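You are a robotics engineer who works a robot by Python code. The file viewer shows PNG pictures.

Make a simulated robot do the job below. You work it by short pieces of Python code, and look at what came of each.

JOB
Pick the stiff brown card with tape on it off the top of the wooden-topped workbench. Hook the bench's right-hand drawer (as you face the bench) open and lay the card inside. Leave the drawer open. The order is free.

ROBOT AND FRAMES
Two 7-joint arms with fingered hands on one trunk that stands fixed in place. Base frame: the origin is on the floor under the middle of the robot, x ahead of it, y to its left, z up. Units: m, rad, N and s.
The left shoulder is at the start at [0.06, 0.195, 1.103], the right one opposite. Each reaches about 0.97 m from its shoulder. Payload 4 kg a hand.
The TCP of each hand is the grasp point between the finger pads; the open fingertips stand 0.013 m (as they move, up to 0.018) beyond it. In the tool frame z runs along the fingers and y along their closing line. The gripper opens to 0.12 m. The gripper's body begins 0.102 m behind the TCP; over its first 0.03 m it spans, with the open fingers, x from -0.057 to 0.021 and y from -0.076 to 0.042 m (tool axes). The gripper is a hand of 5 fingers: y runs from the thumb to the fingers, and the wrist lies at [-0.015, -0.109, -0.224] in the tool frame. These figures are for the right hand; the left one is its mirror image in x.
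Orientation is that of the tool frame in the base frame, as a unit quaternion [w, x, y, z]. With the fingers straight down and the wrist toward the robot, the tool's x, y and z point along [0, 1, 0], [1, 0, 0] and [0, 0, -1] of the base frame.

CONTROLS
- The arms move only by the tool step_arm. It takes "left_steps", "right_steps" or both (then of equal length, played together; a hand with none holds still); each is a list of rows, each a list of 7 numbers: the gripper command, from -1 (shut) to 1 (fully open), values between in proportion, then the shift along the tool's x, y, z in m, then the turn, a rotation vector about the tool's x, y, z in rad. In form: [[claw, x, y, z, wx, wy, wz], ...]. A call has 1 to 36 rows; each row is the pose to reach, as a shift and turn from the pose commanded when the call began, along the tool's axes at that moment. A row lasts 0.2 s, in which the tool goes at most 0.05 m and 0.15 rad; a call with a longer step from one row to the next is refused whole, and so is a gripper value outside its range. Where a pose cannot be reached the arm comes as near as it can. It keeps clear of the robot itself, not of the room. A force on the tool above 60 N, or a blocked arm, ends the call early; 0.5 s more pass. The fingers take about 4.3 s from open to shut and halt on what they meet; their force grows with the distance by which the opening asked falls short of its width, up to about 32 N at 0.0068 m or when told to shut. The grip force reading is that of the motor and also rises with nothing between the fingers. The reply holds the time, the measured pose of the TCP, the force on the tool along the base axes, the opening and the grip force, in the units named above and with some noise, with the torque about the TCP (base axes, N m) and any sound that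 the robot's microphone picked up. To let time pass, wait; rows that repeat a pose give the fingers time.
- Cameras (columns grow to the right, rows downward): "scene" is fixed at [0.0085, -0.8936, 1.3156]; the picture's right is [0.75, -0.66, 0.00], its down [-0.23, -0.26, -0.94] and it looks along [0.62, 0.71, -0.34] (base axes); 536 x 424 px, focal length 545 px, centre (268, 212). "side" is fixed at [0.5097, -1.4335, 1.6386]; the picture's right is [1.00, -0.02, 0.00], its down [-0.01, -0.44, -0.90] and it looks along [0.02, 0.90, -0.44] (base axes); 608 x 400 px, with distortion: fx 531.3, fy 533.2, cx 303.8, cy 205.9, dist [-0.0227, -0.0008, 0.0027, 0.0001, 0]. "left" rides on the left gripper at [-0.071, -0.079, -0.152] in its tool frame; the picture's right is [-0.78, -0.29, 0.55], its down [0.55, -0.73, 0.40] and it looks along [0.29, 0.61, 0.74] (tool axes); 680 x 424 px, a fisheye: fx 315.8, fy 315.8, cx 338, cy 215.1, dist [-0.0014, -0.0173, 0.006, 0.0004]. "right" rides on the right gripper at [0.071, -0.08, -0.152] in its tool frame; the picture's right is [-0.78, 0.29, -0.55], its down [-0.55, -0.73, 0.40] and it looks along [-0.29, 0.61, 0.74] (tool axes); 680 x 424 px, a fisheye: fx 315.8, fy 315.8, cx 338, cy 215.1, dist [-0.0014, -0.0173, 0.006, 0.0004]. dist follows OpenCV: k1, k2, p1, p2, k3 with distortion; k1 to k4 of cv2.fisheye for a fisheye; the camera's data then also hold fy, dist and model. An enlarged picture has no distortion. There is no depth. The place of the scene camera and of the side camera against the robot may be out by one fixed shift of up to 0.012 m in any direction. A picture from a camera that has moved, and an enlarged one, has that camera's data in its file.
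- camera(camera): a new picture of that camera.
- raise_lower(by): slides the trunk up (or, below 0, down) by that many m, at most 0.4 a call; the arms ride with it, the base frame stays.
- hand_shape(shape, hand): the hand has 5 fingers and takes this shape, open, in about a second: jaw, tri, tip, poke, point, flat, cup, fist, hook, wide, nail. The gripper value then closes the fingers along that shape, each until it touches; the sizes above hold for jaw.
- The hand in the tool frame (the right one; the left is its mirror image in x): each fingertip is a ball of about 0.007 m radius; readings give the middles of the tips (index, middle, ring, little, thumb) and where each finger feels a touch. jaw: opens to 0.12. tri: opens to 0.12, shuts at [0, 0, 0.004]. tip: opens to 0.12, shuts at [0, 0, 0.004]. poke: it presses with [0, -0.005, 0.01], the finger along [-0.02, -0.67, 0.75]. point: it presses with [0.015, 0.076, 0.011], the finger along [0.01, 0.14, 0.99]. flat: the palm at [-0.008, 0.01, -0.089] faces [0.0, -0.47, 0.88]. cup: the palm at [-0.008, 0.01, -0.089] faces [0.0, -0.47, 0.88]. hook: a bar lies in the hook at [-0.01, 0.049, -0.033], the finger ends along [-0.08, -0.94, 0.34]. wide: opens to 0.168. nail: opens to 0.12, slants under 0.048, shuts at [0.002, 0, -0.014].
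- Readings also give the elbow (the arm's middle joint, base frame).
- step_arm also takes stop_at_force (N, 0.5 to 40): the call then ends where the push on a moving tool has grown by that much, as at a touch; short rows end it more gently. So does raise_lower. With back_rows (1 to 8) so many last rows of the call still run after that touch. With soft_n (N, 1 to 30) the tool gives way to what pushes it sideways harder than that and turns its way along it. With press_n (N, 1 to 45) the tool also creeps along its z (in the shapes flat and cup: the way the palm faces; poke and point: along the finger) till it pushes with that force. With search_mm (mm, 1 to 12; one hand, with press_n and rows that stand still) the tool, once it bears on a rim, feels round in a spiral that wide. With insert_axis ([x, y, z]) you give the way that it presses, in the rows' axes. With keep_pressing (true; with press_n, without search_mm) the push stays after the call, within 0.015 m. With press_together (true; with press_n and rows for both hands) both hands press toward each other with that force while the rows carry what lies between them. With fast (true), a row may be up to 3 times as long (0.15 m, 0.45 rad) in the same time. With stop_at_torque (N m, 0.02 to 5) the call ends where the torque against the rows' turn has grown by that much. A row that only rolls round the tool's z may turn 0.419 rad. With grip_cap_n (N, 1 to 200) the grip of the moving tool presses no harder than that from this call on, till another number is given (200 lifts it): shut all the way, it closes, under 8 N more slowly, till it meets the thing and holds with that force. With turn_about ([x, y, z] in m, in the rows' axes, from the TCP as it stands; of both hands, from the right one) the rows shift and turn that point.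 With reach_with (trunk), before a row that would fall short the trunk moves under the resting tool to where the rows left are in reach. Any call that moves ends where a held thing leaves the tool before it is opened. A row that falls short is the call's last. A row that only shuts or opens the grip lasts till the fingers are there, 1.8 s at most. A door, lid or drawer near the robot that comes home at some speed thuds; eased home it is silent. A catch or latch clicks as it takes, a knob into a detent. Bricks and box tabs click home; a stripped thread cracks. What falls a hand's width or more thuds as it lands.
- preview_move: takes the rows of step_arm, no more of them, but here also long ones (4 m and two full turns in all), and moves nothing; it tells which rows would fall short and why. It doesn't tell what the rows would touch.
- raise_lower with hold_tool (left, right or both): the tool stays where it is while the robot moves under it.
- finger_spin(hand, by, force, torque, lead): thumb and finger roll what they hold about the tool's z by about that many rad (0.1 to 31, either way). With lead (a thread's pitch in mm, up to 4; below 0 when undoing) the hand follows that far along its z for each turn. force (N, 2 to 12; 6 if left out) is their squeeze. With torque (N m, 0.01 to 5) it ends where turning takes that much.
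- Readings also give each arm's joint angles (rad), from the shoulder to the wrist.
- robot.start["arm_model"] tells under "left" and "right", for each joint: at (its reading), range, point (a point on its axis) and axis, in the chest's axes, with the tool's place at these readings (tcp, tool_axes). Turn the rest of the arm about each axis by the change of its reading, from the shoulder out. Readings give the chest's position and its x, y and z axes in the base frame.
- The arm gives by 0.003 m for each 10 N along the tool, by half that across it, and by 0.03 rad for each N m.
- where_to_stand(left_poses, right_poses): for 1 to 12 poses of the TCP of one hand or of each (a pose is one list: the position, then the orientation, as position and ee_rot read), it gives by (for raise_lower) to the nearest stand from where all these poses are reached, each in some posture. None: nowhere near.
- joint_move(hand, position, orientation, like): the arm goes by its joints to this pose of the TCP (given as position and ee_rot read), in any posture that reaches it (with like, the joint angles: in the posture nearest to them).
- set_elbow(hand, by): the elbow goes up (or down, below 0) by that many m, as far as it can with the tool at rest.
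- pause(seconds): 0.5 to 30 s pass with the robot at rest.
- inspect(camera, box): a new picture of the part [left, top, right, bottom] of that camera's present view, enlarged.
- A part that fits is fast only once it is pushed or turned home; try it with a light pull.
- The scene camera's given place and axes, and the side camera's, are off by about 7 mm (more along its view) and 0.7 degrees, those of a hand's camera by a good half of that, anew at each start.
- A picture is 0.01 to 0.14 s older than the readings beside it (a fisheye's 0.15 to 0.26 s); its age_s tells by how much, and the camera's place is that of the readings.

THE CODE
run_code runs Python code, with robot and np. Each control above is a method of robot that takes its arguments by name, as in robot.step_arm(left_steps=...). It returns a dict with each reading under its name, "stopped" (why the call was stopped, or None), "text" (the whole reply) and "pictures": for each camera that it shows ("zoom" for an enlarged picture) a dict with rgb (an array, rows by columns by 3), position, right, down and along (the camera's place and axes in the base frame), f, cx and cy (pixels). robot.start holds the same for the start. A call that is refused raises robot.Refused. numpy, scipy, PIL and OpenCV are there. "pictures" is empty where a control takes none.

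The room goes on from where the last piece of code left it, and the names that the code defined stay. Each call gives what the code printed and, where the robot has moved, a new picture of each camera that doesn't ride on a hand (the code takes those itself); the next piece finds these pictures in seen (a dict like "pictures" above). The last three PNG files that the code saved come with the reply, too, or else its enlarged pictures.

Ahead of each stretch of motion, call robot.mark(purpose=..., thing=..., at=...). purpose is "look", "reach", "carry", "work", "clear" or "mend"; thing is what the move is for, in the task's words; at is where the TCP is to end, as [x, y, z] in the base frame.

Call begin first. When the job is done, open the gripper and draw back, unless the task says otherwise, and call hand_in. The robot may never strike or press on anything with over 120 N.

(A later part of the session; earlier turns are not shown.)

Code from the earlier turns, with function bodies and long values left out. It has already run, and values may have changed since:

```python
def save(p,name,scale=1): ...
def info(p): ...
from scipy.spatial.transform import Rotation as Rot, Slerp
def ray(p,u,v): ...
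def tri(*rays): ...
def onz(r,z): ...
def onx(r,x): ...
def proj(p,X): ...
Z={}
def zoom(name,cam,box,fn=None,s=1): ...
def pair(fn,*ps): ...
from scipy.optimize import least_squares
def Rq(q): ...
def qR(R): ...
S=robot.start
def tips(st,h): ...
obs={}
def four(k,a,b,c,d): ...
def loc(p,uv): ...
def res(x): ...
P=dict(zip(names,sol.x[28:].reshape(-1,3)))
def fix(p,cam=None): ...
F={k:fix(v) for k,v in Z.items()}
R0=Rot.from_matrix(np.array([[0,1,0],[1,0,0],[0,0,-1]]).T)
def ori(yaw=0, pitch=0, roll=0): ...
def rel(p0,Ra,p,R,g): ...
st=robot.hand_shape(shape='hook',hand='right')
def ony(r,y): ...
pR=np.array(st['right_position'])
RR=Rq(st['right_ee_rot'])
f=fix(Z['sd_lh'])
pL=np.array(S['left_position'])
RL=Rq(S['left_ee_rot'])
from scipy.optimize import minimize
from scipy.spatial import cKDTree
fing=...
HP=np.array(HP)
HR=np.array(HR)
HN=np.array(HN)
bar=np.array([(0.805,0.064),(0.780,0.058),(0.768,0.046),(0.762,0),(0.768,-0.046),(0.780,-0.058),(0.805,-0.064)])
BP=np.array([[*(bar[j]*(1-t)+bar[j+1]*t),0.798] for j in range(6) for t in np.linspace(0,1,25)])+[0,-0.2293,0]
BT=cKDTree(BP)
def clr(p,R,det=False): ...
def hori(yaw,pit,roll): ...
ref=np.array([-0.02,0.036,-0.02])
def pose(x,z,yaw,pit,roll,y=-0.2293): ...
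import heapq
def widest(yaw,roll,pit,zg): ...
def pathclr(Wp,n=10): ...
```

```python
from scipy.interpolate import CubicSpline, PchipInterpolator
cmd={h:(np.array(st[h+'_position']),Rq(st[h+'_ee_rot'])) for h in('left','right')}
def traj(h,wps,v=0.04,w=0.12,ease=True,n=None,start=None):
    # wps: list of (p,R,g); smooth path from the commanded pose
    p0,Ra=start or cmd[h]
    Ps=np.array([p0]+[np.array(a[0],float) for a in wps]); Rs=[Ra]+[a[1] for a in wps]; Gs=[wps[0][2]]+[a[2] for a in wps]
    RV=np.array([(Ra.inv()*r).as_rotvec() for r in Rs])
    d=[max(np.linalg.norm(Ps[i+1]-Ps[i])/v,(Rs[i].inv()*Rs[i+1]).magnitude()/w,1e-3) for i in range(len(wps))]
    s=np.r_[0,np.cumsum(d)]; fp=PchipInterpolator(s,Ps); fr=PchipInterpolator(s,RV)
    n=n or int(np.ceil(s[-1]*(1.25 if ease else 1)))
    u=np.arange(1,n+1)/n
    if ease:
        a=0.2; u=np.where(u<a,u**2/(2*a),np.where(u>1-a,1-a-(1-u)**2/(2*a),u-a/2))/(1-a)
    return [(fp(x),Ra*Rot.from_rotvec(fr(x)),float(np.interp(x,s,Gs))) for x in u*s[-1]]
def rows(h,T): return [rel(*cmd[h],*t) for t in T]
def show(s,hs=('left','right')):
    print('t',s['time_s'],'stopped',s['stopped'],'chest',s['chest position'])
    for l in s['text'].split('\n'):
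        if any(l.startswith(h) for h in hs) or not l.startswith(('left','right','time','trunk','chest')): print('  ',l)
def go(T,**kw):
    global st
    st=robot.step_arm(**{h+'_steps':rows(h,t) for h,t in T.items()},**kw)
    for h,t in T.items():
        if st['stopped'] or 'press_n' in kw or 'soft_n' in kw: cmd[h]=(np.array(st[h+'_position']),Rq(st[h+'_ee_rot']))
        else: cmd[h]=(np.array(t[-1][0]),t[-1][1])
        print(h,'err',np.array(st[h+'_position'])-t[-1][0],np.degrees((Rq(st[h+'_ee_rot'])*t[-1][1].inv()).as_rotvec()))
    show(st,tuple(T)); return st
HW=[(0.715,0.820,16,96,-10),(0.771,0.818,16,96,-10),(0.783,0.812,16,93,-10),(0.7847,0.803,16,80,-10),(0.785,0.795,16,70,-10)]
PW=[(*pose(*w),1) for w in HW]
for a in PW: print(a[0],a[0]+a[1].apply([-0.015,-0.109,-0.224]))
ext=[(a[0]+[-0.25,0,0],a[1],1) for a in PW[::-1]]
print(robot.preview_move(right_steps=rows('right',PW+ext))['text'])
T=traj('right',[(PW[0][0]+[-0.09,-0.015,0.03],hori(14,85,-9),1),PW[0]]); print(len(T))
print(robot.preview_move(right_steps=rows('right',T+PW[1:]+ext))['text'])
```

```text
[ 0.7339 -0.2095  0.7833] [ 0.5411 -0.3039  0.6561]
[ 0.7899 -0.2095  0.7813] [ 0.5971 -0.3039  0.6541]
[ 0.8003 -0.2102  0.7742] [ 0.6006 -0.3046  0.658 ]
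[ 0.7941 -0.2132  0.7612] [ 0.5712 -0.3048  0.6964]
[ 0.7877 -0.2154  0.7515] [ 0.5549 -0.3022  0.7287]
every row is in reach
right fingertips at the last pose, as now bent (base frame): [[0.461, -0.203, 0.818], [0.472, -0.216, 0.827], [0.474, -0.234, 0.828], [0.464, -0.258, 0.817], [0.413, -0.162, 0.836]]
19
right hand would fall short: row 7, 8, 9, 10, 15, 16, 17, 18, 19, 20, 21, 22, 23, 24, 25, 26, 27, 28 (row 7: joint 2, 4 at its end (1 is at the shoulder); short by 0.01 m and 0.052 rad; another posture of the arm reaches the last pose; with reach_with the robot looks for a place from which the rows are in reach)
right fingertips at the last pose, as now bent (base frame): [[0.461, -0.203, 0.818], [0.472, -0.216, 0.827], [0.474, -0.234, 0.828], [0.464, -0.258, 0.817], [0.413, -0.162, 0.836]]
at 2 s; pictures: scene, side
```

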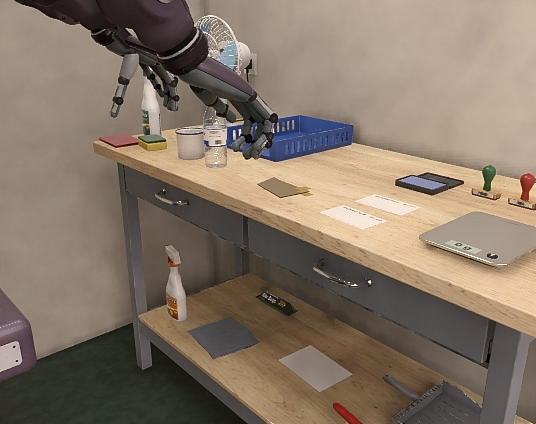

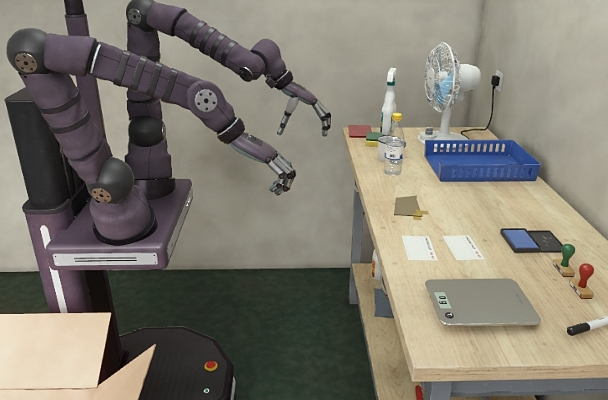

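```python
AM=robot.start['arm_model']
def fk(h,q,chest=None):
    m=AM[h]; R=np.eye(3); t=np.zeros(3); pts=[]
    for i in range(7):
        p=np.array(m['point'][i]); a=np.array(m['axis'][i]); pts.append(R@p+t)
        Ri=Rot.from_rotvec(a/np.linalg.norm(a)*(q[i]-m['at'][i])).as_matrix()
        t=R@(p-Ri@p)+t; R=R@Ri
    c=np.array(st['chest position'] if chest is None else chest)
    return R@np.array(m['tcp'])+t+c,Rot.from_matrix(R@np.array(m['tool_axes']).T),np.array(pts)+c
def ik(h,p,R,q0,chest=None,w=0.01):
    lo,hi=np.array(AM[h]['range']).T
    def r(q):
        a,b,_=fk(h,q,chest); return np.r_[(a-p),0.3*(b*R.inv()).as_rotvec(),w*(q-q0)]
    s=least_squares(r,np.clip(q0,lo+1e-3,hi-1e-3),bounds=(lo,hi)); return s.x,np.linalg.norm(s.fun[:6])
def first(t): return t.split('\n')[0]
for name,wp in [('direct',[PW[0]]),('via',[(PW[0][0]+[-0.06,-0.015,0.06],hori(14,85,-9),1),PW[0]]),('via2',[(PW[0][0]+[-0.07,-0.015,0.06],hori(12,65,-7),1),PW[0]])]:
    T=traj('right',wp); print(name,len(T),'minclr',min(clr(a[0],a[1]) for a in T))
    print(first(robot.preview_move(right_steps=rows('right',T+PW[1:]+ext))['text']))
    if name=='direct':
        q=np.array(st['right_joint angles'])
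        for a in T+PW[1:]+ext:
            q,e=ik('right',a[0],a[1],q); print(a[0],q.round(2),round(e,4),fk('right',q)[2][3].round(2))
```

```text
direct 18 minclr 0.03260457970947835
every row is in reach
[ 0.4427 -0.2935  1.1099] [ 0.19 -0.34  0.23  2.36 -0.5   0.5   0.3 ] 0.0 [-0.02 -0.29  1.43]
[ 0.4512 -0.291   1.1004] [ 0.22 -0.33  0.24  2.4  -0.53  0.4   0.32] 0.0001 [-0.02 -0.29  1.44]
[ 0.4654 -0.2869  1.0845] [ 0.34 -0.31  0.32  2.47 -0.62  0.21  0.39] 0.0005 [-0.01 -0.28  1.44]
[ 0.4848 -0.2813  1.0627] [ 0.74 -0.29  0.65  2.52 -0.52 -0.07  0.28] 0.0018 [ 0.02 -0.25  1.45]
[ 0.5052 -0.2754  1.0398] [ 0.98 -0.21  0.88  2.53 -0.25 -0.29 -0.02] 0.0014 [ 0.06 -0.26  1.45]
[ 0.5257 -0.2696  1.0169] [ 0.99 -0.04  0.9   2.53 -0.09 -0.49 -0.28] 0.0006 [ 0.09 -0.31  1.44]
[ 0.5461 -0.2637  0.994 ] [ 0.98  0.15  0.88  2.54 -0.11 -0.71 -0.43] 0.0003 [ 0.13 -0.36  1.41]
[ 0.5665 -0.2578  0.9711] [ 0.98  0.35  0.84  2.53 -0.22 -0.91 -0.55] 0.0002 [ 0.16 -0.4   1.37]
[ 0.5869 -0.2519  0.9482] [ 0.99  0.55  0.78  2.49 -0.38 -1.06 -0.64] 0.0002 [ 0.2  -0.44  1.32]
[ 0.6073 -0.246   0.9253] [ 0.99  0.74  0.72  2.42 -0.57 -1.17 -0.7 ] 0.0002 [ 0.22 -0.47  1.26]
[ 0.6277 -0.2401  0.9024] [ 0.98  0.91  0.65  2.32 -0.77 -1.26 -0.74] 0.0002 [ 0.24 -0.48  1.2 ]
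[ 0.6482 -0.2342  0.8795] [ 0.96  1.06  0.59  2.19 -0.95 -1.33 -0.74] 0.0002 [ 0.26 -0.48  1.15]
[ 0.6686 -0.2283  0.8566] [ 0.94  1.21  0.54  2.03 -1.12 -1.39 -0.71] 0.0002 [ 0.28 -0.47  1.1 ]
[ 0.689  -0.2224  0.8337] [ 0.9   1.36  0.5   1.83 -1.27 -1.46 -0.65] 0.0002 [ 0.29 -0.46  1.05]
[ 0.7084 -0.2168  0.812 ] [ 0.85  1.5   0.47  1.6  -1.38 -1.54 -0.58] 0.0003 [ 0.31 -0.43  1.01]
[ 0.7226 -0.2127  0.796 ] [ 0.8   1.62  0.46  1.4  -1.45 -1.6  -0.51] 0.0002 [ 0.32 -0.4   0.97]
[ 0.7311 -0.2103  0.7865] [ 0.77  1.7   0.46  1.25 -1.48 -1.64 -0.46] 0.0002 [ 0.32 -0.38  0.95]
[ 0.7339 -0.2095  0.7833] [ 0.75  1.72  0.46  1.2  -1.49 -1.65 -0.44] 0.0001 [ 0.32 -0.37  0.94]
[ 0.7899 -0.2095  0.7813] [ 0.62  1.86  0.52  0.81 -1.46 -1.58 -0.24] 0.001 [ 0.34 -0.31  0.92]
[ 0.8003 -0.2102  0.7742] [ 0.61  1.86  0.52  0.79 -1.44 -1.52 -0.23] 0.0001 [ 0.34 -0.31  0.92]
[ 0.7941 -0.2132  0.7612] [ 0.69  1.65  0.49  1.2  -1.3  -1.34 -0.42] 0.0006 [ 0.34 -0.37  0.97]
[ 0.7877 -0.2154  0.7515] [ 0.71  1.52  0.48  1.4  -1.15 -1.21 -0.52] 0.0003 [ 0.34 -0.39  1.01]
[ 0.5377 -0.2154  0.7515] [ 1.03  1.35  0.28  2.15 -1.36 -1.54 -0.9 ] 0.0005 [ 0.25 -0.49  1.04]
[ 0.5441 -0.2132  0.7612] [ 1.03  1.43  0.26  2.02 -1.52 -1.65 -0.86] 0.0002 [ 0.25 -0.48  1.01]
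[ 0.5503 -0.2102  0.7742] [ 1.02  1.54  0.26  1.84 -1.69 -1.8  -0.81] 0.0002 [ 0.26 -0.46  0.98]
[ 0.5399 -0.2095  0.7813] [ 1.02  1.55  0.25  1.83 -1.74 -1.84 -0.82] 0.0 [ 0.25 -0.46  0.97]
[ 0.4839 -0.2095  0.7833] [ 1.09  1.53  0.17  1.94 -1.85 -1.88 -0.92] 0.0001 [ 0.23 -0.48  0.97]
via 19 minclr 0.03314556077155148
right hand would fall short: row 16, 17, 18, 19, 20, 21, 22, 23, 24, 25, 26, 27, 28 (row 16: joint 2, 3 at its end (1 is at the shoulder); short by 0.024 m and 0.07 rad; another posture of the arm reaches the last pose; with reach_with the robot looks for a place from which the rows are in reach)
via2 19 minclr 0.033112279670011305
every row is in reach
at 2 s; pictures: scene, side
```

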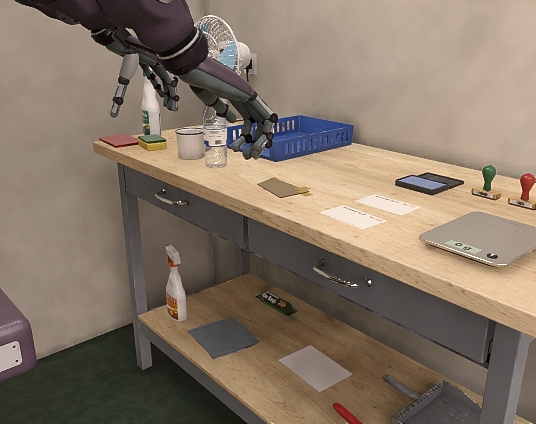

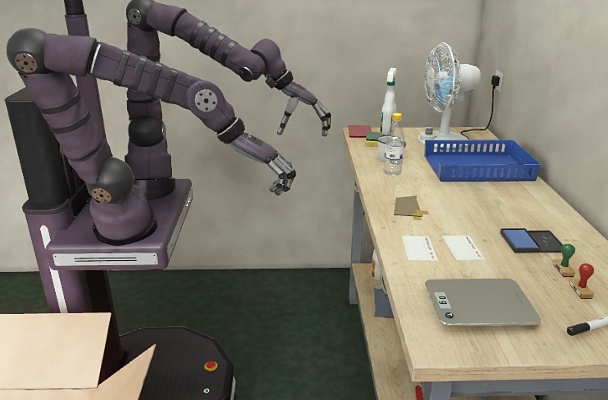

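```python
robot.mark(purpose='reach',thing="the bench's right-hand drawer",at=[0.788,-0.215,0.752])
T=traj('right',[PW[0]])
go({'right':T})
print(tips(st,'right'))
pair('y1.png',zoom('a1','scene',[285,225,395,312]),zoom('a2','side',[330,235,430,301]))
pr=robot.camera(camera='right')['pictures']['right']; save(pr,'y2.png',1.5)
print([proj(fix(pr,'right'),P[k]) for k in('footL','mid','footR')])
```

```text
right err [-0.0003 -0.0004  0.001 ] [-0.2011  0.1192  0.0373]
t 7.0 stopped None chest [0.0014, -0.0008, 1.1027]
   right_position: [0.7336, -0.2099, 0.7843]
   right_ee_rot: [0.492, 0.349, 0.573, 0.555]
   right_wrist_force: [0.5, 0.0, -0.3]
   right_ft_torque: [-0.01, 0.04, 0.0]
   right_finger_gap: 0.0401
   right_finger_force: 0.0
   right_shape: hook
   right_fingertips: [[0.0063, 0.0378, -0.0165], [-0.0102, 0.0411, -0.0092], [-0.0269, 0.0365, -0.0156], [-0.0458, 0.026, -0.0326], [0.0569, 0.0658, -0.0473]]
   right_joint angles: [0.869, 1.784, 0.632, 1.208, -1.677, -1.517, -0.442]
   right_elbow: [0.2941, -0.3875, 0.9243]
   right joints allow a turn about the tool's z of: [3.491, -2.094]
[[ 0.7107 -0.2035  0.8186]
 [ 0.7216 -0.2165  0.8254]
 [ 0.7208 -0.2348  0.8232]
 [ 0.7113 -0.2591  0.8146]
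 [ 0.6635 -0.1607  0.834 ]]
[array([264.5492, 289.8542]), array([354.298 , 308.2052]), array([399.6893, 365.6107])]
at 7 s; pictures: scene, side, y1.png, y2.png
```

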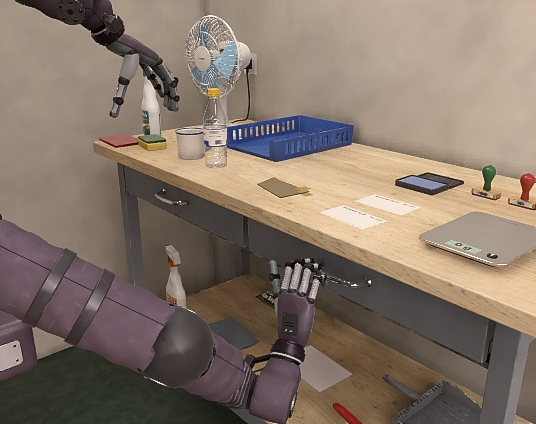

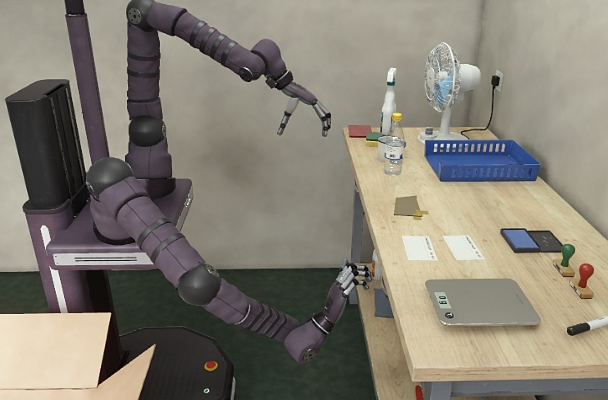

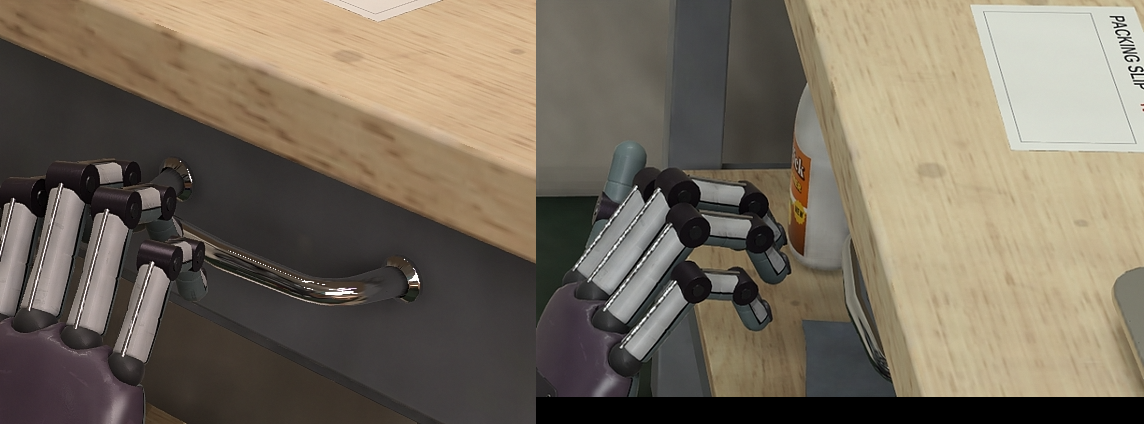

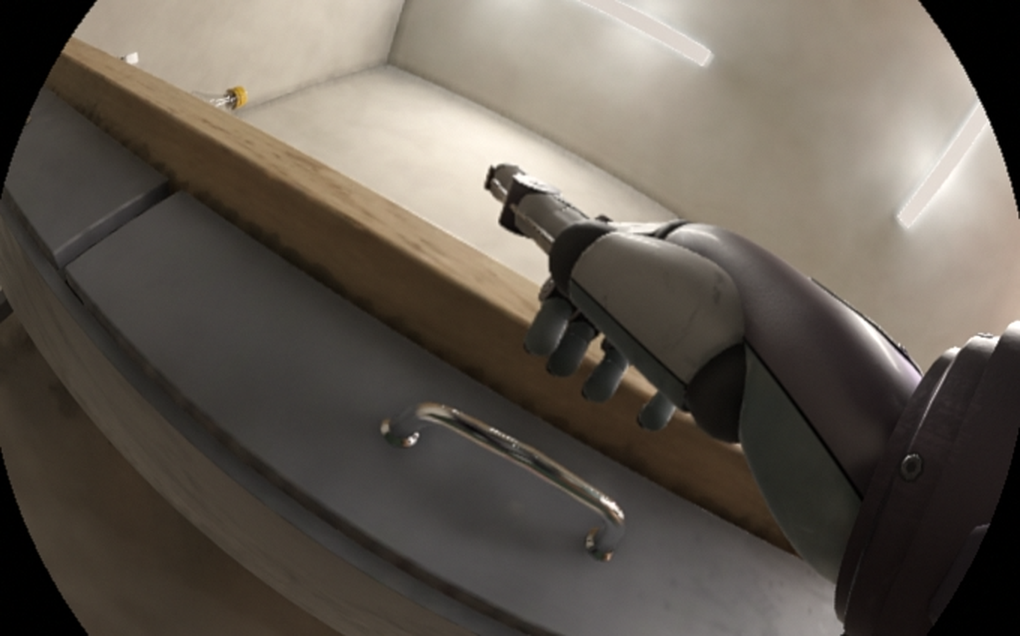

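```python
zz=zoom('a3','right',[240,190,460,390],'y1.png',1.5); f=fix(zz)
print([proj(f,P[k])*1.5 for k in('footL','mid','footR')]); print([proj(f,t)*1.5 for t in tips(st,'right')])
fp=fix(pr,'right')
for uv in [(300,213),(450,310),(150,120)]: print('under',onx(ray(fp,uv[0]/1.5,uv[1]/1.5),0.749))
print(robot.preview_move(right_steps=rows('right',PW[1:]+ext[:1]))['text'])
```

```text
[array([148.4088, 457.361 ]), array([514.2374, 529.501 ]), array([715.0408, 803.2926])]
[array([541.2734, 203.2724]), array([595.5369, 258.4305]), array([690.3372, 321.4235]), array([844.8366, 408.0987]), array([ 448.838 , -222.9632])]
under [ 0.749  -0.0511  0.8484]
under [ 0.749  -0.1567  0.8445]
under [0.749  0.1198 0.8489]
every row is in reach
right fingertips at the last pose, as now bent (base frame): [[0.531, -0.203, 0.791], [0.543, -0.217, 0.795], [0.541, -0.236, 0.795], [0.527, -0.26, 0.794], [0.497, -0.155, 0.819]]
at 7 s; pictures: scene, side, y1.png
```

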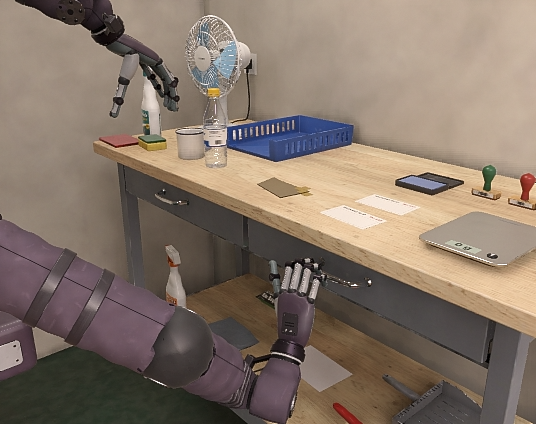

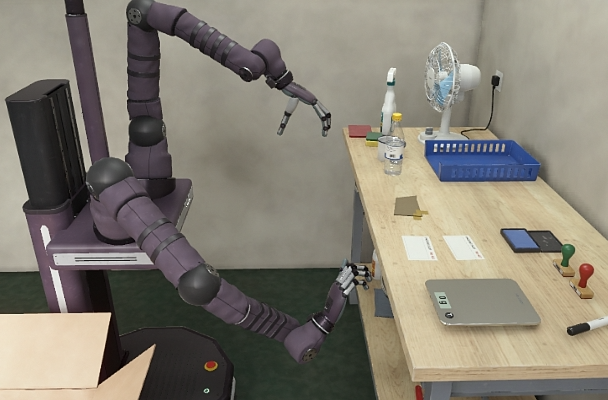

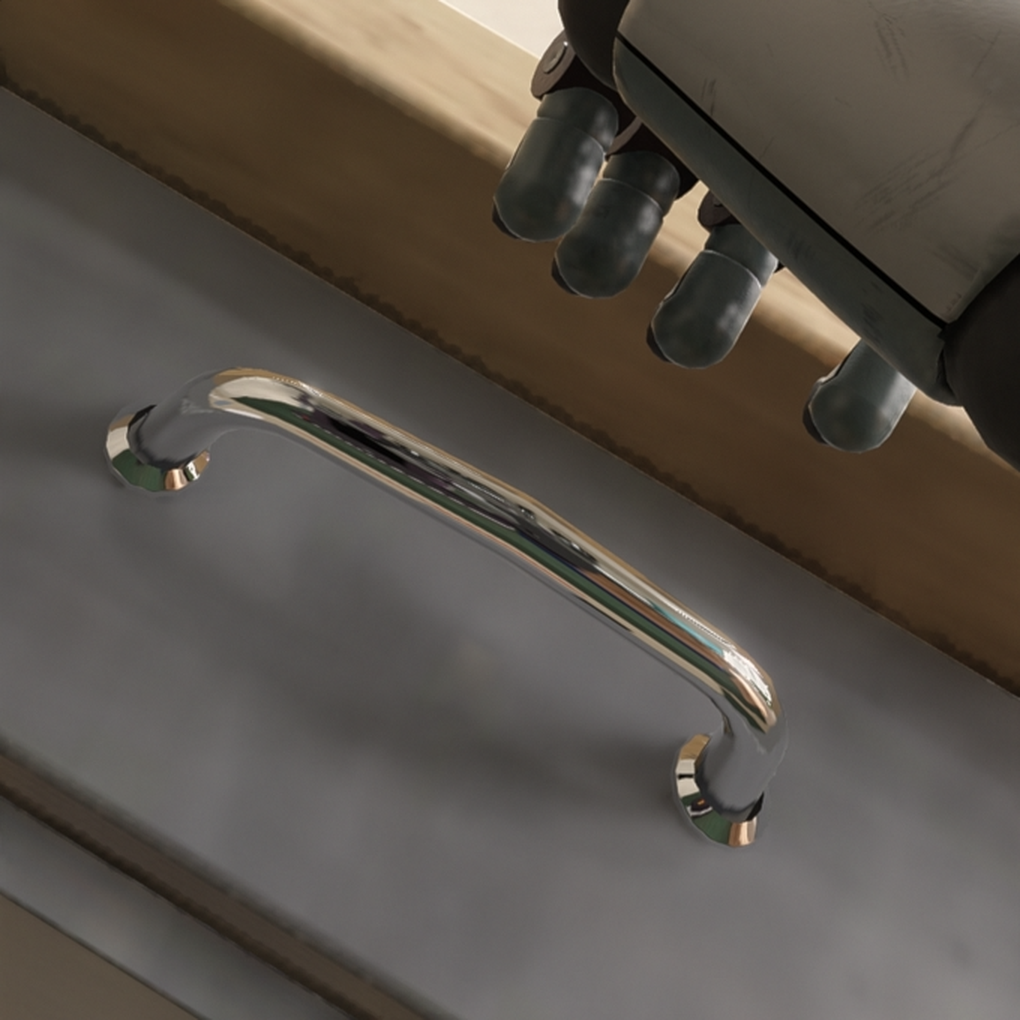

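```python
for k,uv in [('footL',(157,447)),('footR',(719,790)),('mid',(520,523))]:
    print(k,tri(ray(f,uv[0]/1.5,uv[1]/1.5),*[ray(F[n],*u) for n,u in obs[k]]))
for uv in[(240,0),(500,175),(1019,470)]: print(onx(ray(f,uv[0]/1.5,uv[1]/1.5),0.749))
for uv in[(0,85),(1019,697),(0,738)]: print('front top/bottom',onx(ray(f,uv[0]/1.5,uv[1]/1.5),0.804))
fing['m'][2:]=[(-0.0104,0.0628,-0.0178),(-0.0102,0.0411,-0.0092)]
fing['r'][1:]=[(-0.028,0.0685,-0.0535),(-0.0275,0.0575,-0.0235),(-0.0269,0.0365,-0.0156)]
fing['l'][1:]=[(-0.047,0.0525,-0.062),(-0.046,0.0445,-0.0395),(-0.0458,0.026,-0.0326)]
HP=[];HR=[];HN=[]
for k,v in fing.items():
    v=np.array(v); rr=[0.009,0.009,0.008,0.007] if k!='t' else [0.01,0.01,0.009]
    for j in range(len(v)-1):
        for t in np.linspace(0,1,9): HP.append(v[j]*(1-t)+v[j+1]*t); HR.append(rr[j]*(1-t)+rr[j+1]*t); HN.append(k)
HP=np.array(HP);HR=np.array(HR);HN=np.array(HN)
BT=cKDTree(BP+[-0.001,0,0.0012])
HW2=[HW[0],(0.772,0.8205,16,96,-10),(0.785,0.816,16,94,-10),(0.786,0.806,16,81,-10),(0.785,0.795,16,70,-10)]
print(pathclr(HW2))
for a,b in zip(HW2[:-1],HW2[1:]):
    for t in(0.5,1): print(clr(*pose(*(np.array(a)*(1-t)+np.array(b)*t)),True))
```

```text
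footL (array([ 0.8025, -0.1656,  0.7986]), array([0.0005, 0.0009, 0.0006]))
footR (array([ 0.803 , -0.2939,  0.7989]), array([0.0008, 0.001 , 0.0005]))
mid (array([ 0.7608, -0.2292,  0.7992]), array([0.0006, 0.0007, 0.0008, 0.001 ]))
[ 0.749  -0.1312  0.8655]
[ 0.749  -0.1961  0.8602]
[ 0.749  -0.3158  0.8637]
front top/bottom [ 0.804  -0.0848  0.8577]
front top/bottom [ 0.804  -0.3579  0.8582]
front top/bottom [ 0.804  -0.1725  0.7414]
[ 0.0022  0.0011  0.0011 -0.0001]
{'bar': {'i': 0.0187, 'm': 0.016, 'r': 0.0139, 'l': 0.0163, 't': 0.0639}, 'face': 0.0476, 'top': 0.0117}
{'bar': {'i': 0.0069, 'm': 0.018, 'r': 0.0162, 'l': 0.0028, 't': 0.0366}, 'face': 0.0191, 'top': 0.0022}
{'bar': {'i': 0.007, 'm': 0.0201, 'r': 0.0187, 'l': 0.0037, 't': 0.0301}, 'face': 0.0125, 'top': 0.0018}
{'bar': {'i': 0.0095, 'm': 0.0235, 'r': 0.0223, 'l': 0.007, 't': 0.0236}, 'face': 0.0059, 'top': 0.0011}
{'bar': {'i': 0.007, 'm': 0.0213, 'r': 0.0202, 'l': 0.0047, 't': 0.0225}, 'face': 0.0048, 'top': 0.0022}
{'bar': {'i': 0.0053, 'm': 0.02, 'r': 0.0189, 'l': 0.0031, 't': 0.021}, 'face': 0.0038, 'top': 0.0041}
{'bar': {'i': 0.0032, 'm': 0.0184, 'r': 0.0173, 'l': 0.0011, 't': 0.0202}, 'face': 0.004, 'top': 0.0075}
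{'bar': {'i': 0.0019, 'm': 0.0176, 'r': 0.0164, 'l': -0.0001, 't': 0.019}, 'face': 0.0043, 'top': 0.0112}
at 7 s; pictures: none, as the robot has not moved
```

```python
HW2=[HW[0],(0.772,0.8195,16,98,-10),(0.785,0.814,16,96,-10),(0.7865,0.805,16,81,-10),(0.786,0.795,16,70,-10)]
print(pathclr(HW2))
T=[]
for a,b,n in zip(HW2[:-1],HW2[1:],[4,2,3,3]):
    for t in np.arange(1,n+1)/n: T.append((*pose(*(np.array(a)*(1-t)+np.array(b)*t)),1))
pv=first(robot.preview_move(right_steps=rows('right',T))['text']); print(pv)
if pv.startswith('every'):
    go({'right':T},stop_at_force=10)
    print(tips(st,'right'))
    pair('y1.png',zoom('a1','scene',[285,225,395,312]),zoom('a2','side',[330,235,430,301]))
    zoom('a3','right',[230,130,490,350],'y2.png',1.3)
```

```text
[0.0013 0.0015 0.0032 0.0009]
every row is in reach
right err [-0.0004  0.0004  0.0011] [-0.0106 -0.0653 -0.175 ]
t 12.5 stopped None chest [0.0015, -0.0008, 1.1022]
   right_position: [0.7883, -0.215, 0.7526]
   right_ee_rot: [0.402, 0.452, 0.681, 0.413]
   right_wrist_force: [0.1, 0.4, -0.2]
   right_ft_torque: [0.02, 0.0, 0.0]
   right_finger_gap: 0.0401
   right_finger_force: 0.1
   right_shape: hook
   right_fingertips: [[0.0063, 0.0378, -0.0165], [-0.0102, 0.0411, -0.0092], [-0.0269, 0.0365, -0.0156], [-0.0458, 0.026, -0.0326], [0.0569, 0.0658, -0.0473]]
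   right_joint angles: [0.876, 1.62, 0.723, 1.417, -1.344, -1.016, -0.606]
   right_elbow: [0.3029, -0.4193, 0.9763]
   right joints allow a turn about the tool's z of: [5.411, -6.283]
[[ 0.7821 -0.2028  0.792 ]
 [ 0.7942 -0.2162  0.7955]
 [ 0.7915 -0.2345  0.7963]
 [ 0.7779 -0.2584  0.7956]
 [ 0.7481 -0.154   0.8195]]
at 12 s; pictures: scene, side, y1.png, y2.png
```

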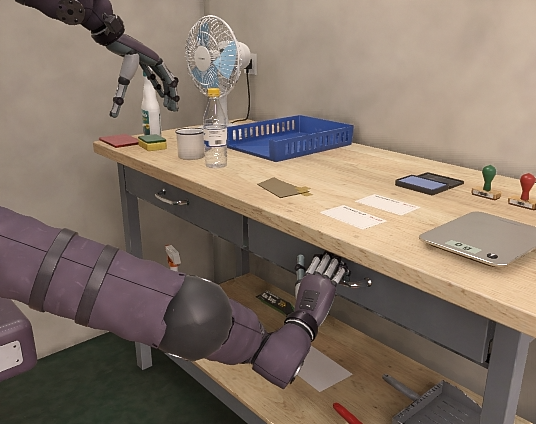

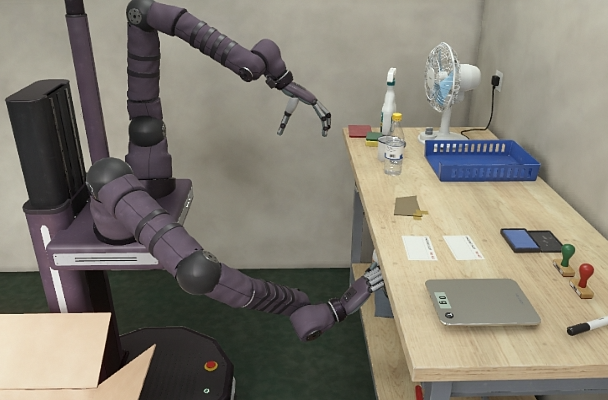

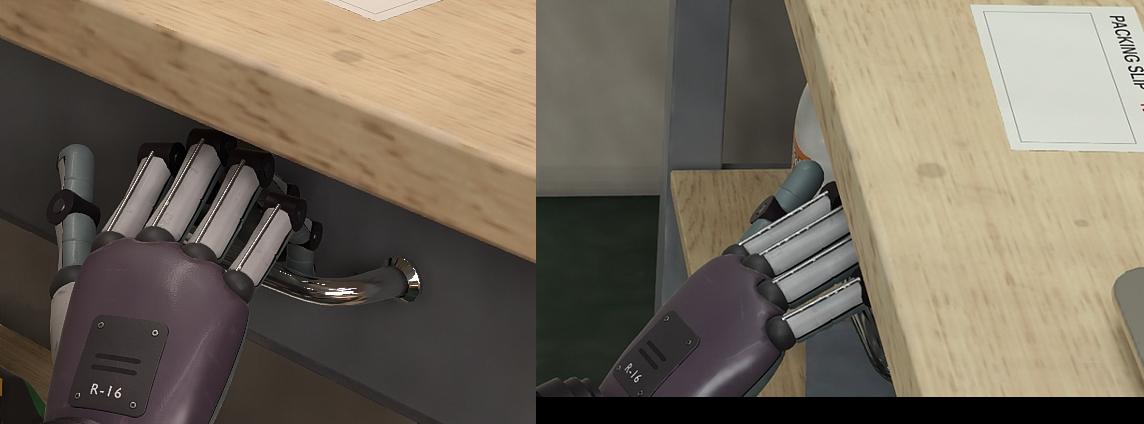

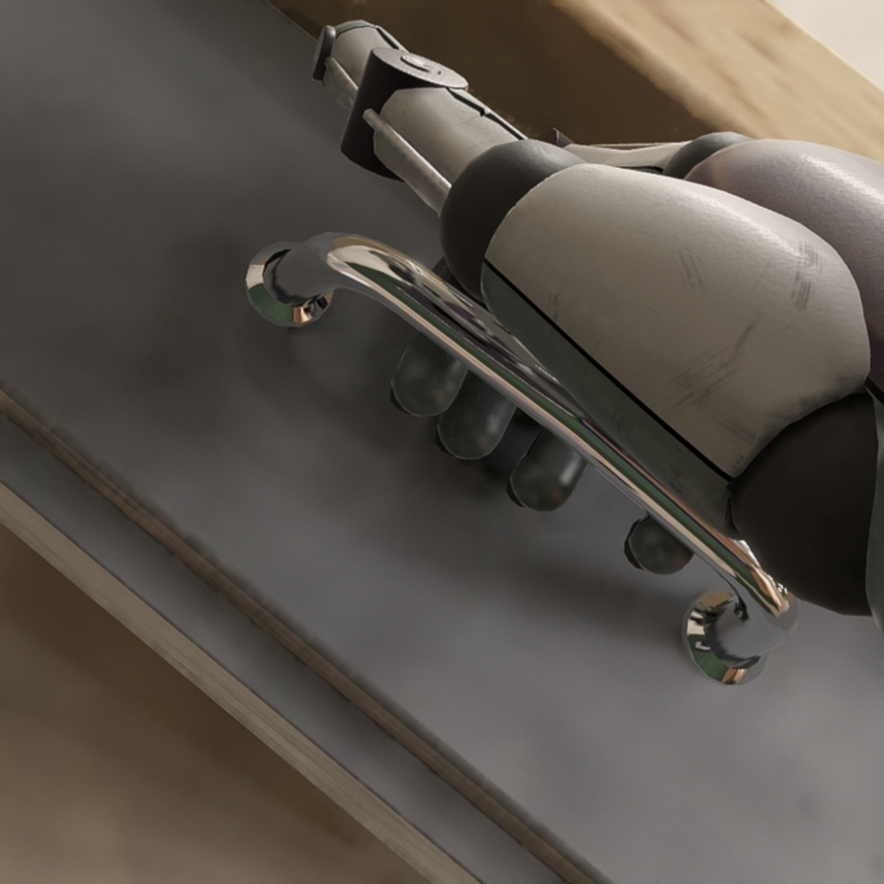

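```python
pH,RH=cmd['right']
robot.mark(purpose='work',thing="the bench's right-hand drawer",at=list(map(float,pH+[-0.27,0,-0.006])))
T=[(pH+[-d,0,-min(0.006,d*0.75)],RH,1) for d in(0.003,0.008,0.013,0.018,0.023,0.028,0.033,0.038,0.043)]
go({'right':T},stop_at_force=25)
print(tips(st,'right'))
zoom('a3','right',[230,130,490,350],'y2.png',1.3)
```

```text
right err [0.0001 0.0002 0.0011] [-0.1633  0.3879  0.3315]
t 15.1 stopped None chest [0.0016, -0.0007, 1.1022]
   right_position: [0.7458, -0.2152, 0.7466]
   right_ee_rot: [0.398, 0.45, 0.685, 0.412]
   right_wrist_force: [4.8, 1.6, 1.9]
   right_ft_torque: [-0.13, 0.24, 0.17]
   right_finger_gap: 0.0399
   right_finger_force: 0.0
   right_shape: hook
   right_fingertips: [[0.0072, 0.0365, -0.0171], [-0.0102, 0.0411, -0.0092], [-0.0269, 0.0365, -0.0156], [-0.0473, 0.0244, -0.0334], [0.0569, 0.0658, -0.0473]]
   right_touch: [-, -, -, [-0.0473, 0.0326, -0.0398], -]
   right_joint angles: [0.953, 1.58, 0.686, 1.573, -1.337, -1.059, -0.679]
   right_elbow: [0.2835, -0.439, 0.9782]
   right joints allow a turn about the tool's z of: [5.411, -6.283]
[[ 0.7387 -0.2026  0.7849]
 [ 0.7521 -0.2162  0.7895]
 [ 0.7495 -0.2345  0.7903]
 [ 0.7354 -0.2605  0.7888]
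 [ 0.7056 -0.1544  0.8136]]
at 15 s; pictures: scene, side, y2.png
```

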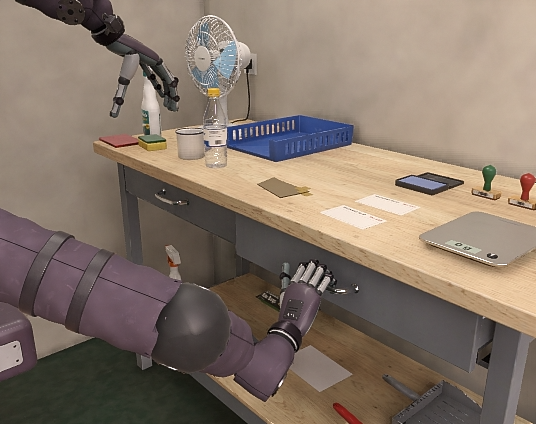

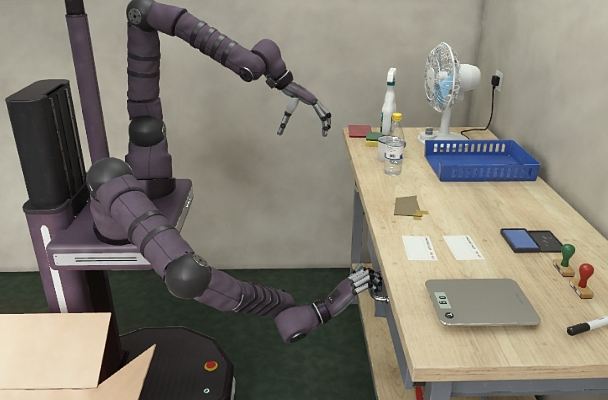

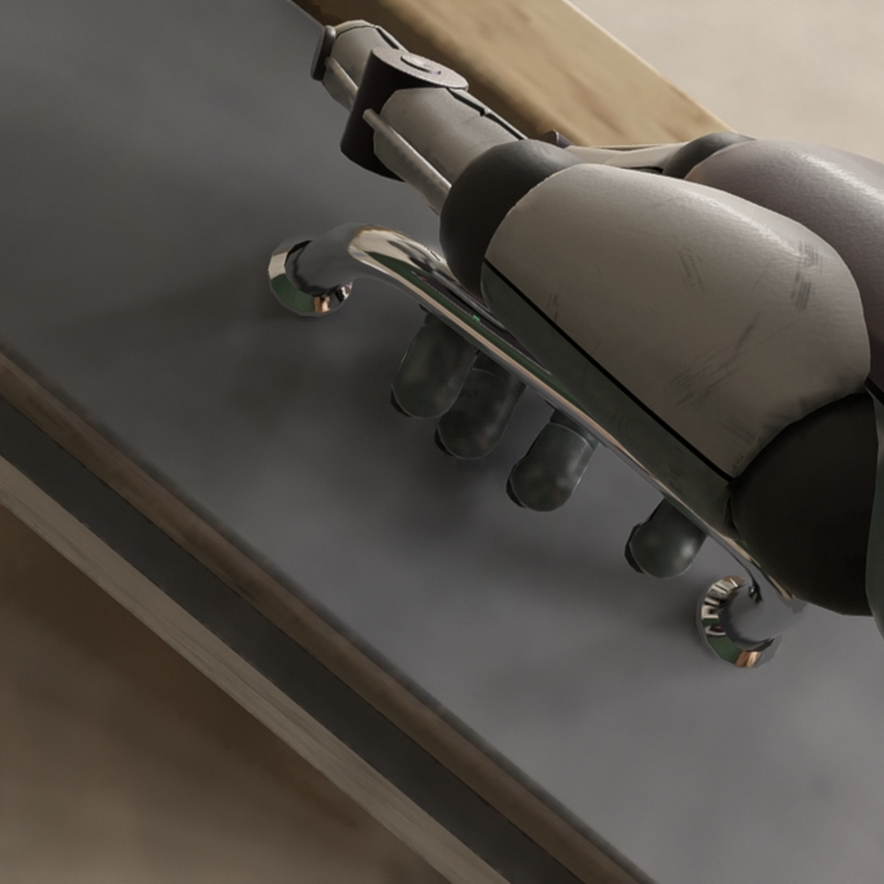

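```python
T=traj('right',[(pH+[-0.27,0,-0.005],RH,1)],v=0.014)
pv=first(robot.preview_move(right_steps=rows('right',T))['text']); print(len(T),pv)
if pv.startswith('every'):
    go({'right':T})
    print(tips(st,'right'))
    pl=robot.camera(camera='left')['pictures']['left']; save(pl,'y1.png',1.5)
    zoom('a3','right',[230,130,490,350],'y2.png',1.0)
```

```text
21 every row is in reach
right err [0.0018 0.0007 0.0004] [0.0498 0.2609 0.0704]
t 19.9 stopped None chest [0.0024, -0.0006, 1.1035]
   right_position: [0.5205, -0.2147, 0.7469]
   right_ee_rot: [0.399, 0.452, 0.683, 0.413]
   right_wrist_force: [4.2, 0.7, -0.8]
   right_ft_torque: [0.03, 0.26, 0.2]
   right_finger_gap: 0.0401
   right_finger_force: 0.1
   right_shape: hook
   right_fingertips: [[0.0072, 0.0365, -0.0171], [-0.0102, 0.0411, -0.0092], [-0.0269, 0.0365, -0.0156], [-0.0461, 0.0262, -0.033], [0.0569, 0.0658, -0.0473]]
   right_touch: [-, -, -, [-0.0479, 0.0329, -0.0399], -]
   right_joint angles: [1.316, 1.436, 0.436, 2.178, -1.532, -1.285, -0.953]
   right_elbow: [0.1658, -0.5193, 1.0023]
   right joints allow a turn about the tool's z of: [5.585, -3.84]
[[ 0.5133 -0.2022  0.7852]
 [ 0.5267 -0.2159  0.7898]
 [ 0.524  -0.2342  0.7906]
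 [ 0.5104 -0.2585  0.7903]
 [ 0.4805 -0.154   0.8141]]
at 20 s; pictures: scene, side, y1.png, y2.png
```

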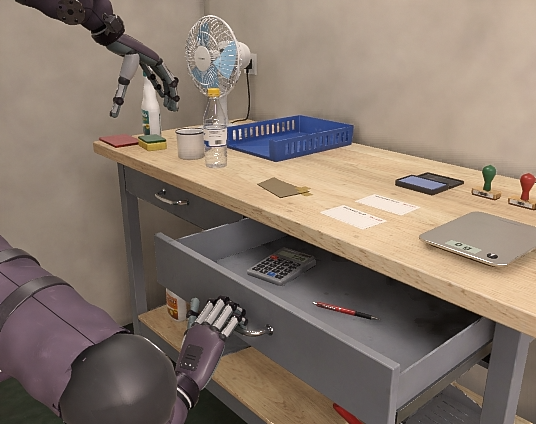

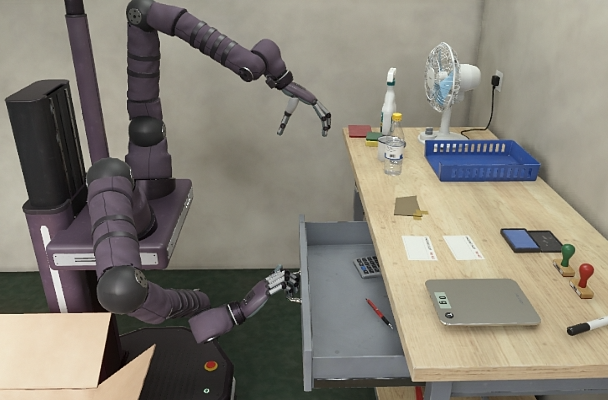

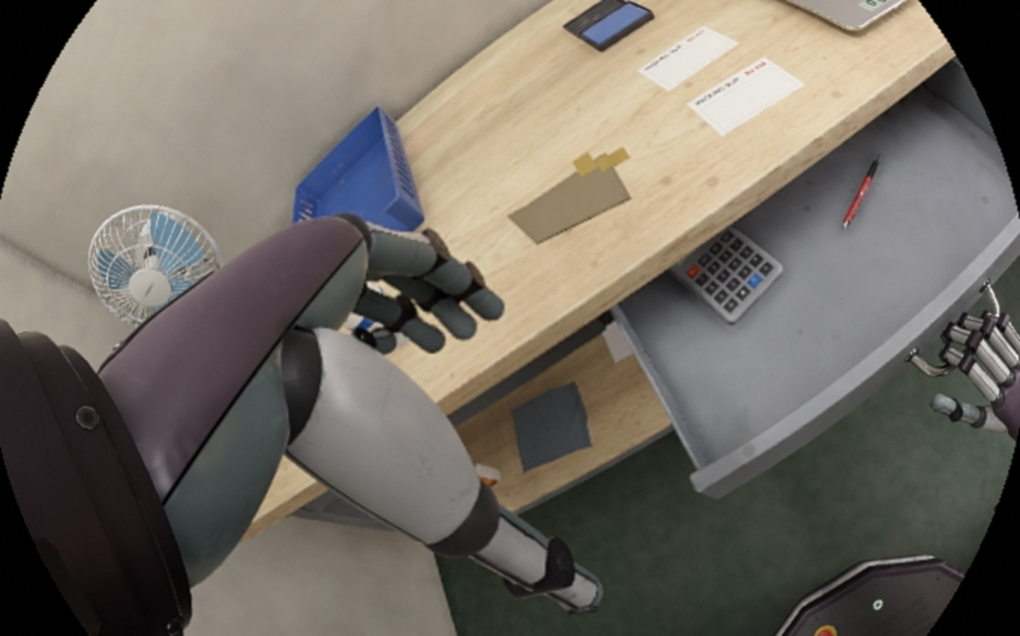

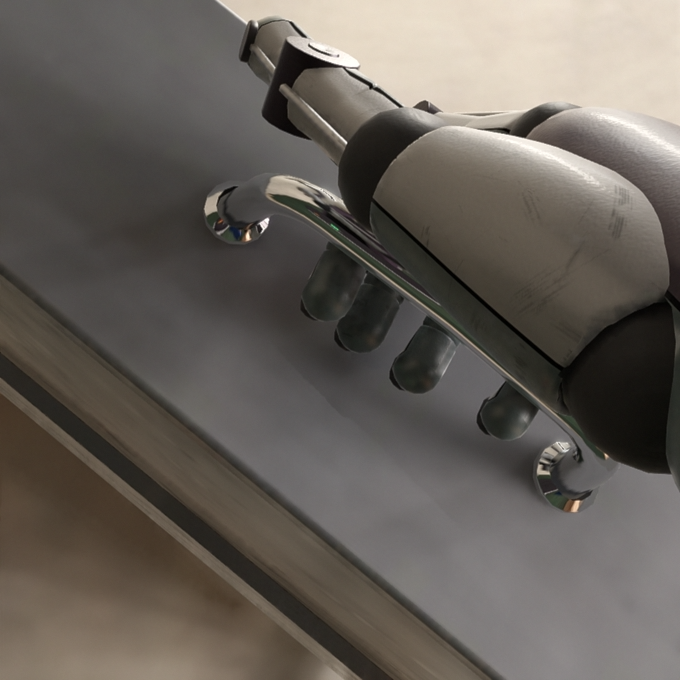

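```python
zoom('d1','side',[290,205,430,400],'y1.png',1.6)
zoom('d2','left',[400,120,580,340],'y2.png',1.4)
zoom('d3','scene',[145,205,405,345],'y3.png',2)
```

```text
at 20 s; pictures: y1.png, y2.png, y3.png
```

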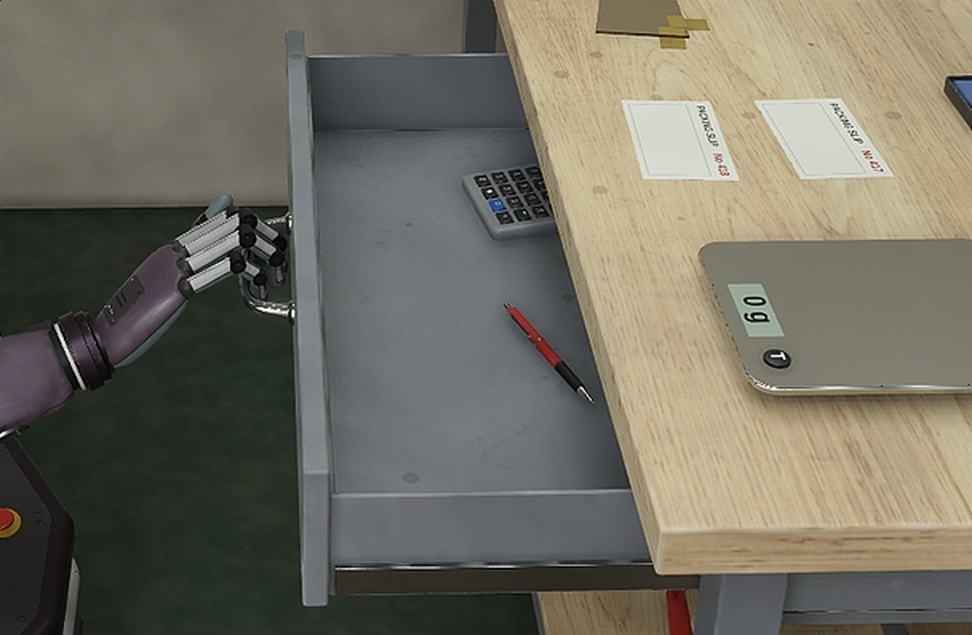

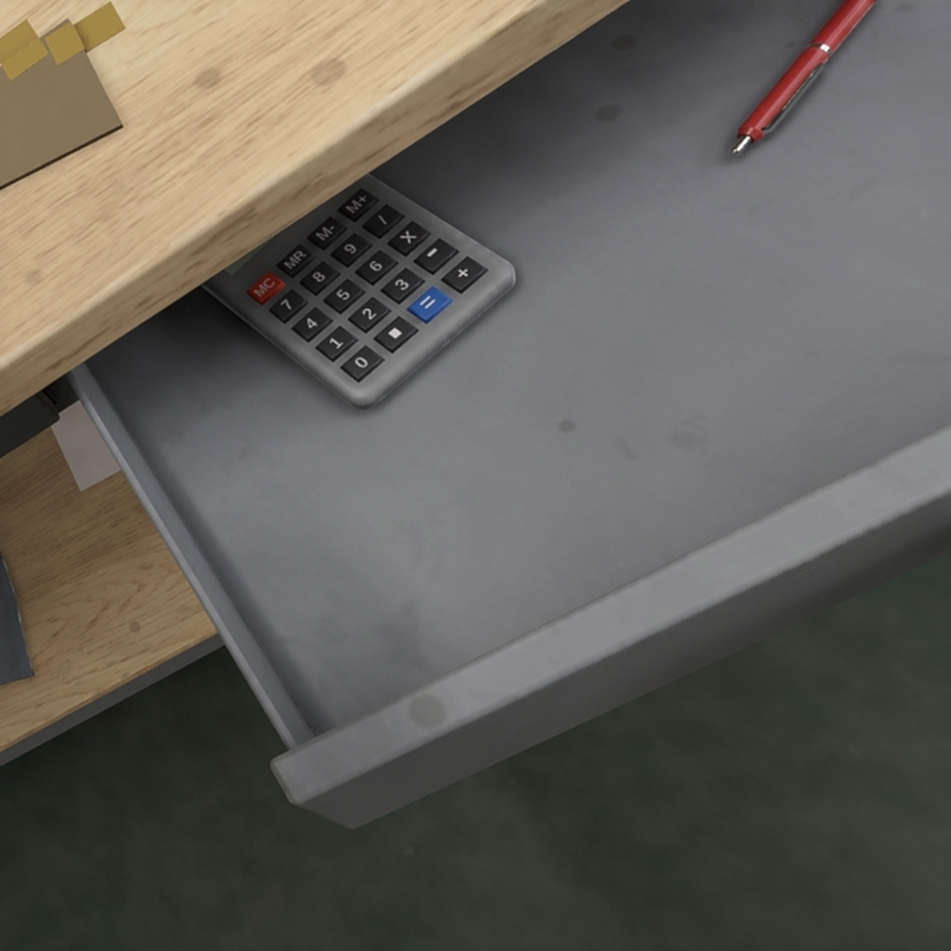

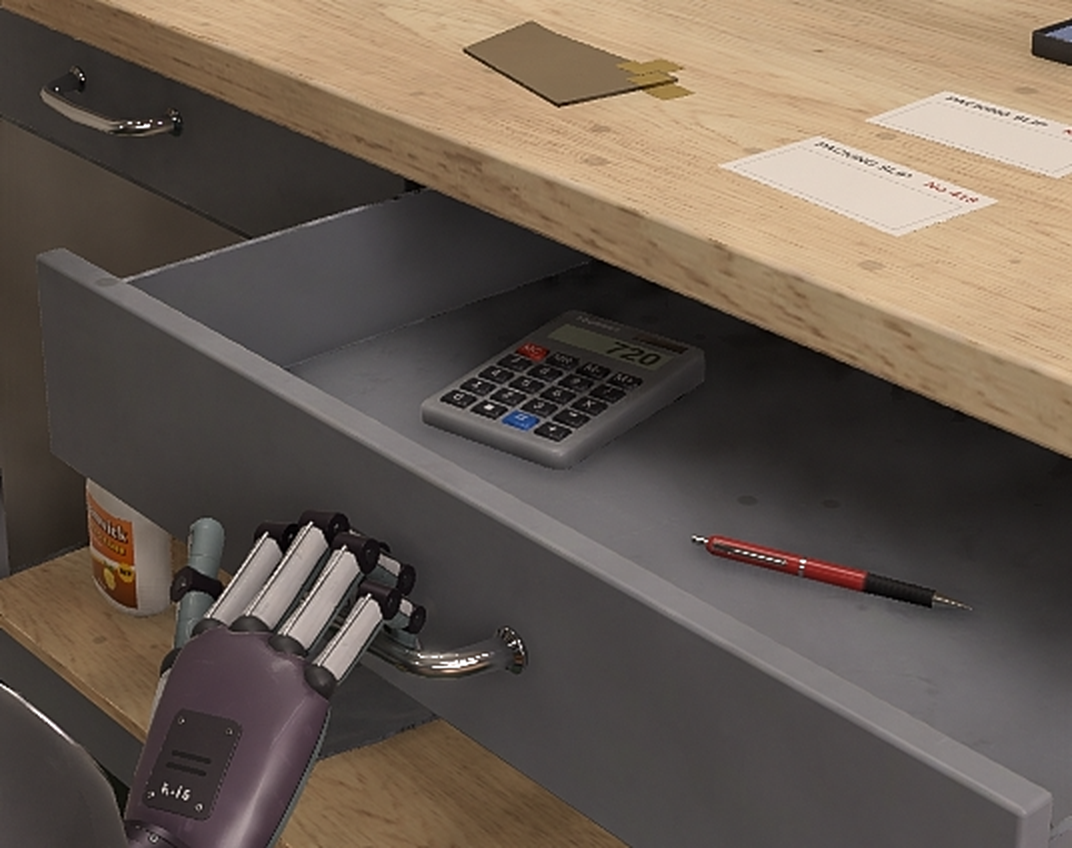

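```python
d1,d2,d3=[fix(Z[k]) for k in('d1','d2','d3')]
r1=lambda u,v:ray(d1,u/1.6,v/1.6); r2=lambda u,v:ray(d2,u/1.4,v/1.4); r3=lambda u,v:ray(d3,u/2,v/2)
print('spot',tri(r1(409,224),r2(566,426)))
print('spot2',tri(r1(567,297),r2(608,113),r3(747,500)))
print('pen top',tri(r1(505,305),r2(734,153),r3(693,539)))
print('pen tip',tri(r1(593,403),r3(971,608)))
print('calc L',tri(r1(464,180),r2(362,402),r3(424,408)))
print('calc R',tri(r1(494,234),r2(513,277),r3(555,458)))
print('front outer top',tri(r1(287,32),r2(292,800),r3(38,255)))
print('front inner top',tri(r1(303,31),r2(272,761),r3(64,249)))
print('side wall',tri(r1(308,56),r2(300,745),r3(124,279)))
print('right end',onz(r1(303,472),0.858),onz(r1(329,472),0.858),onz(r1(332,492),0.845))
print('bottle',onz(ray(F['ps'],217,165),0.9),onz(ray(F['pd'],394,173),0.9),'tray',onz(ray(F['pd'],440,181),0.9))
```

```text
spot (array([ 0.6489, -0.0915,  0.7465]), array([0.0001, 0.0001]))
spot2 (array([ 0.7763, -0.2078,  0.7466]), array([0.0002, 0.0003, 0.0004]))
pen top (array([ 0.7201, -0.2237,  0.7512]), array([0.0004, 0.0003, 0.0005]))
pen tip (array([ 0.7718, -0.3555,  0.752 ]), array([0.0001, 0.0001]))
calc L (array([ 0.7066, -0.0292,  0.7551]), array([0.0007, 0.0002, 0.0007]))
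calc R (array([ 0.7231, -0.1197,  0.7541]), array([0.0009, 0.0005, 0.0009]))
front outer top (array([0.5408, 0.0889, 0.8553]), array([0.0012, 0.0005, 0.001 ]))
front inner top (array([0.556 , 0.0881, 0.8556]), array([0.0002, 0.    , 0.0002]))
side wall (array([0.5662, 0.0715, 0.8378]), array([0.0059, 0.0089, 0.0133]))
right end [ 0.538  -0.5494  0.858 ] [ 0.555  -0.5498  0.858 ] [ 0.5569 -0.5543  0.845 ]
bottle [0.8881 0.3291 0.9   ] [0.8856 0.3193 0.9   ] tray [1.033  0.2454 0.9   ]
at 20 s; pictures: none, as the robot has not moved
```

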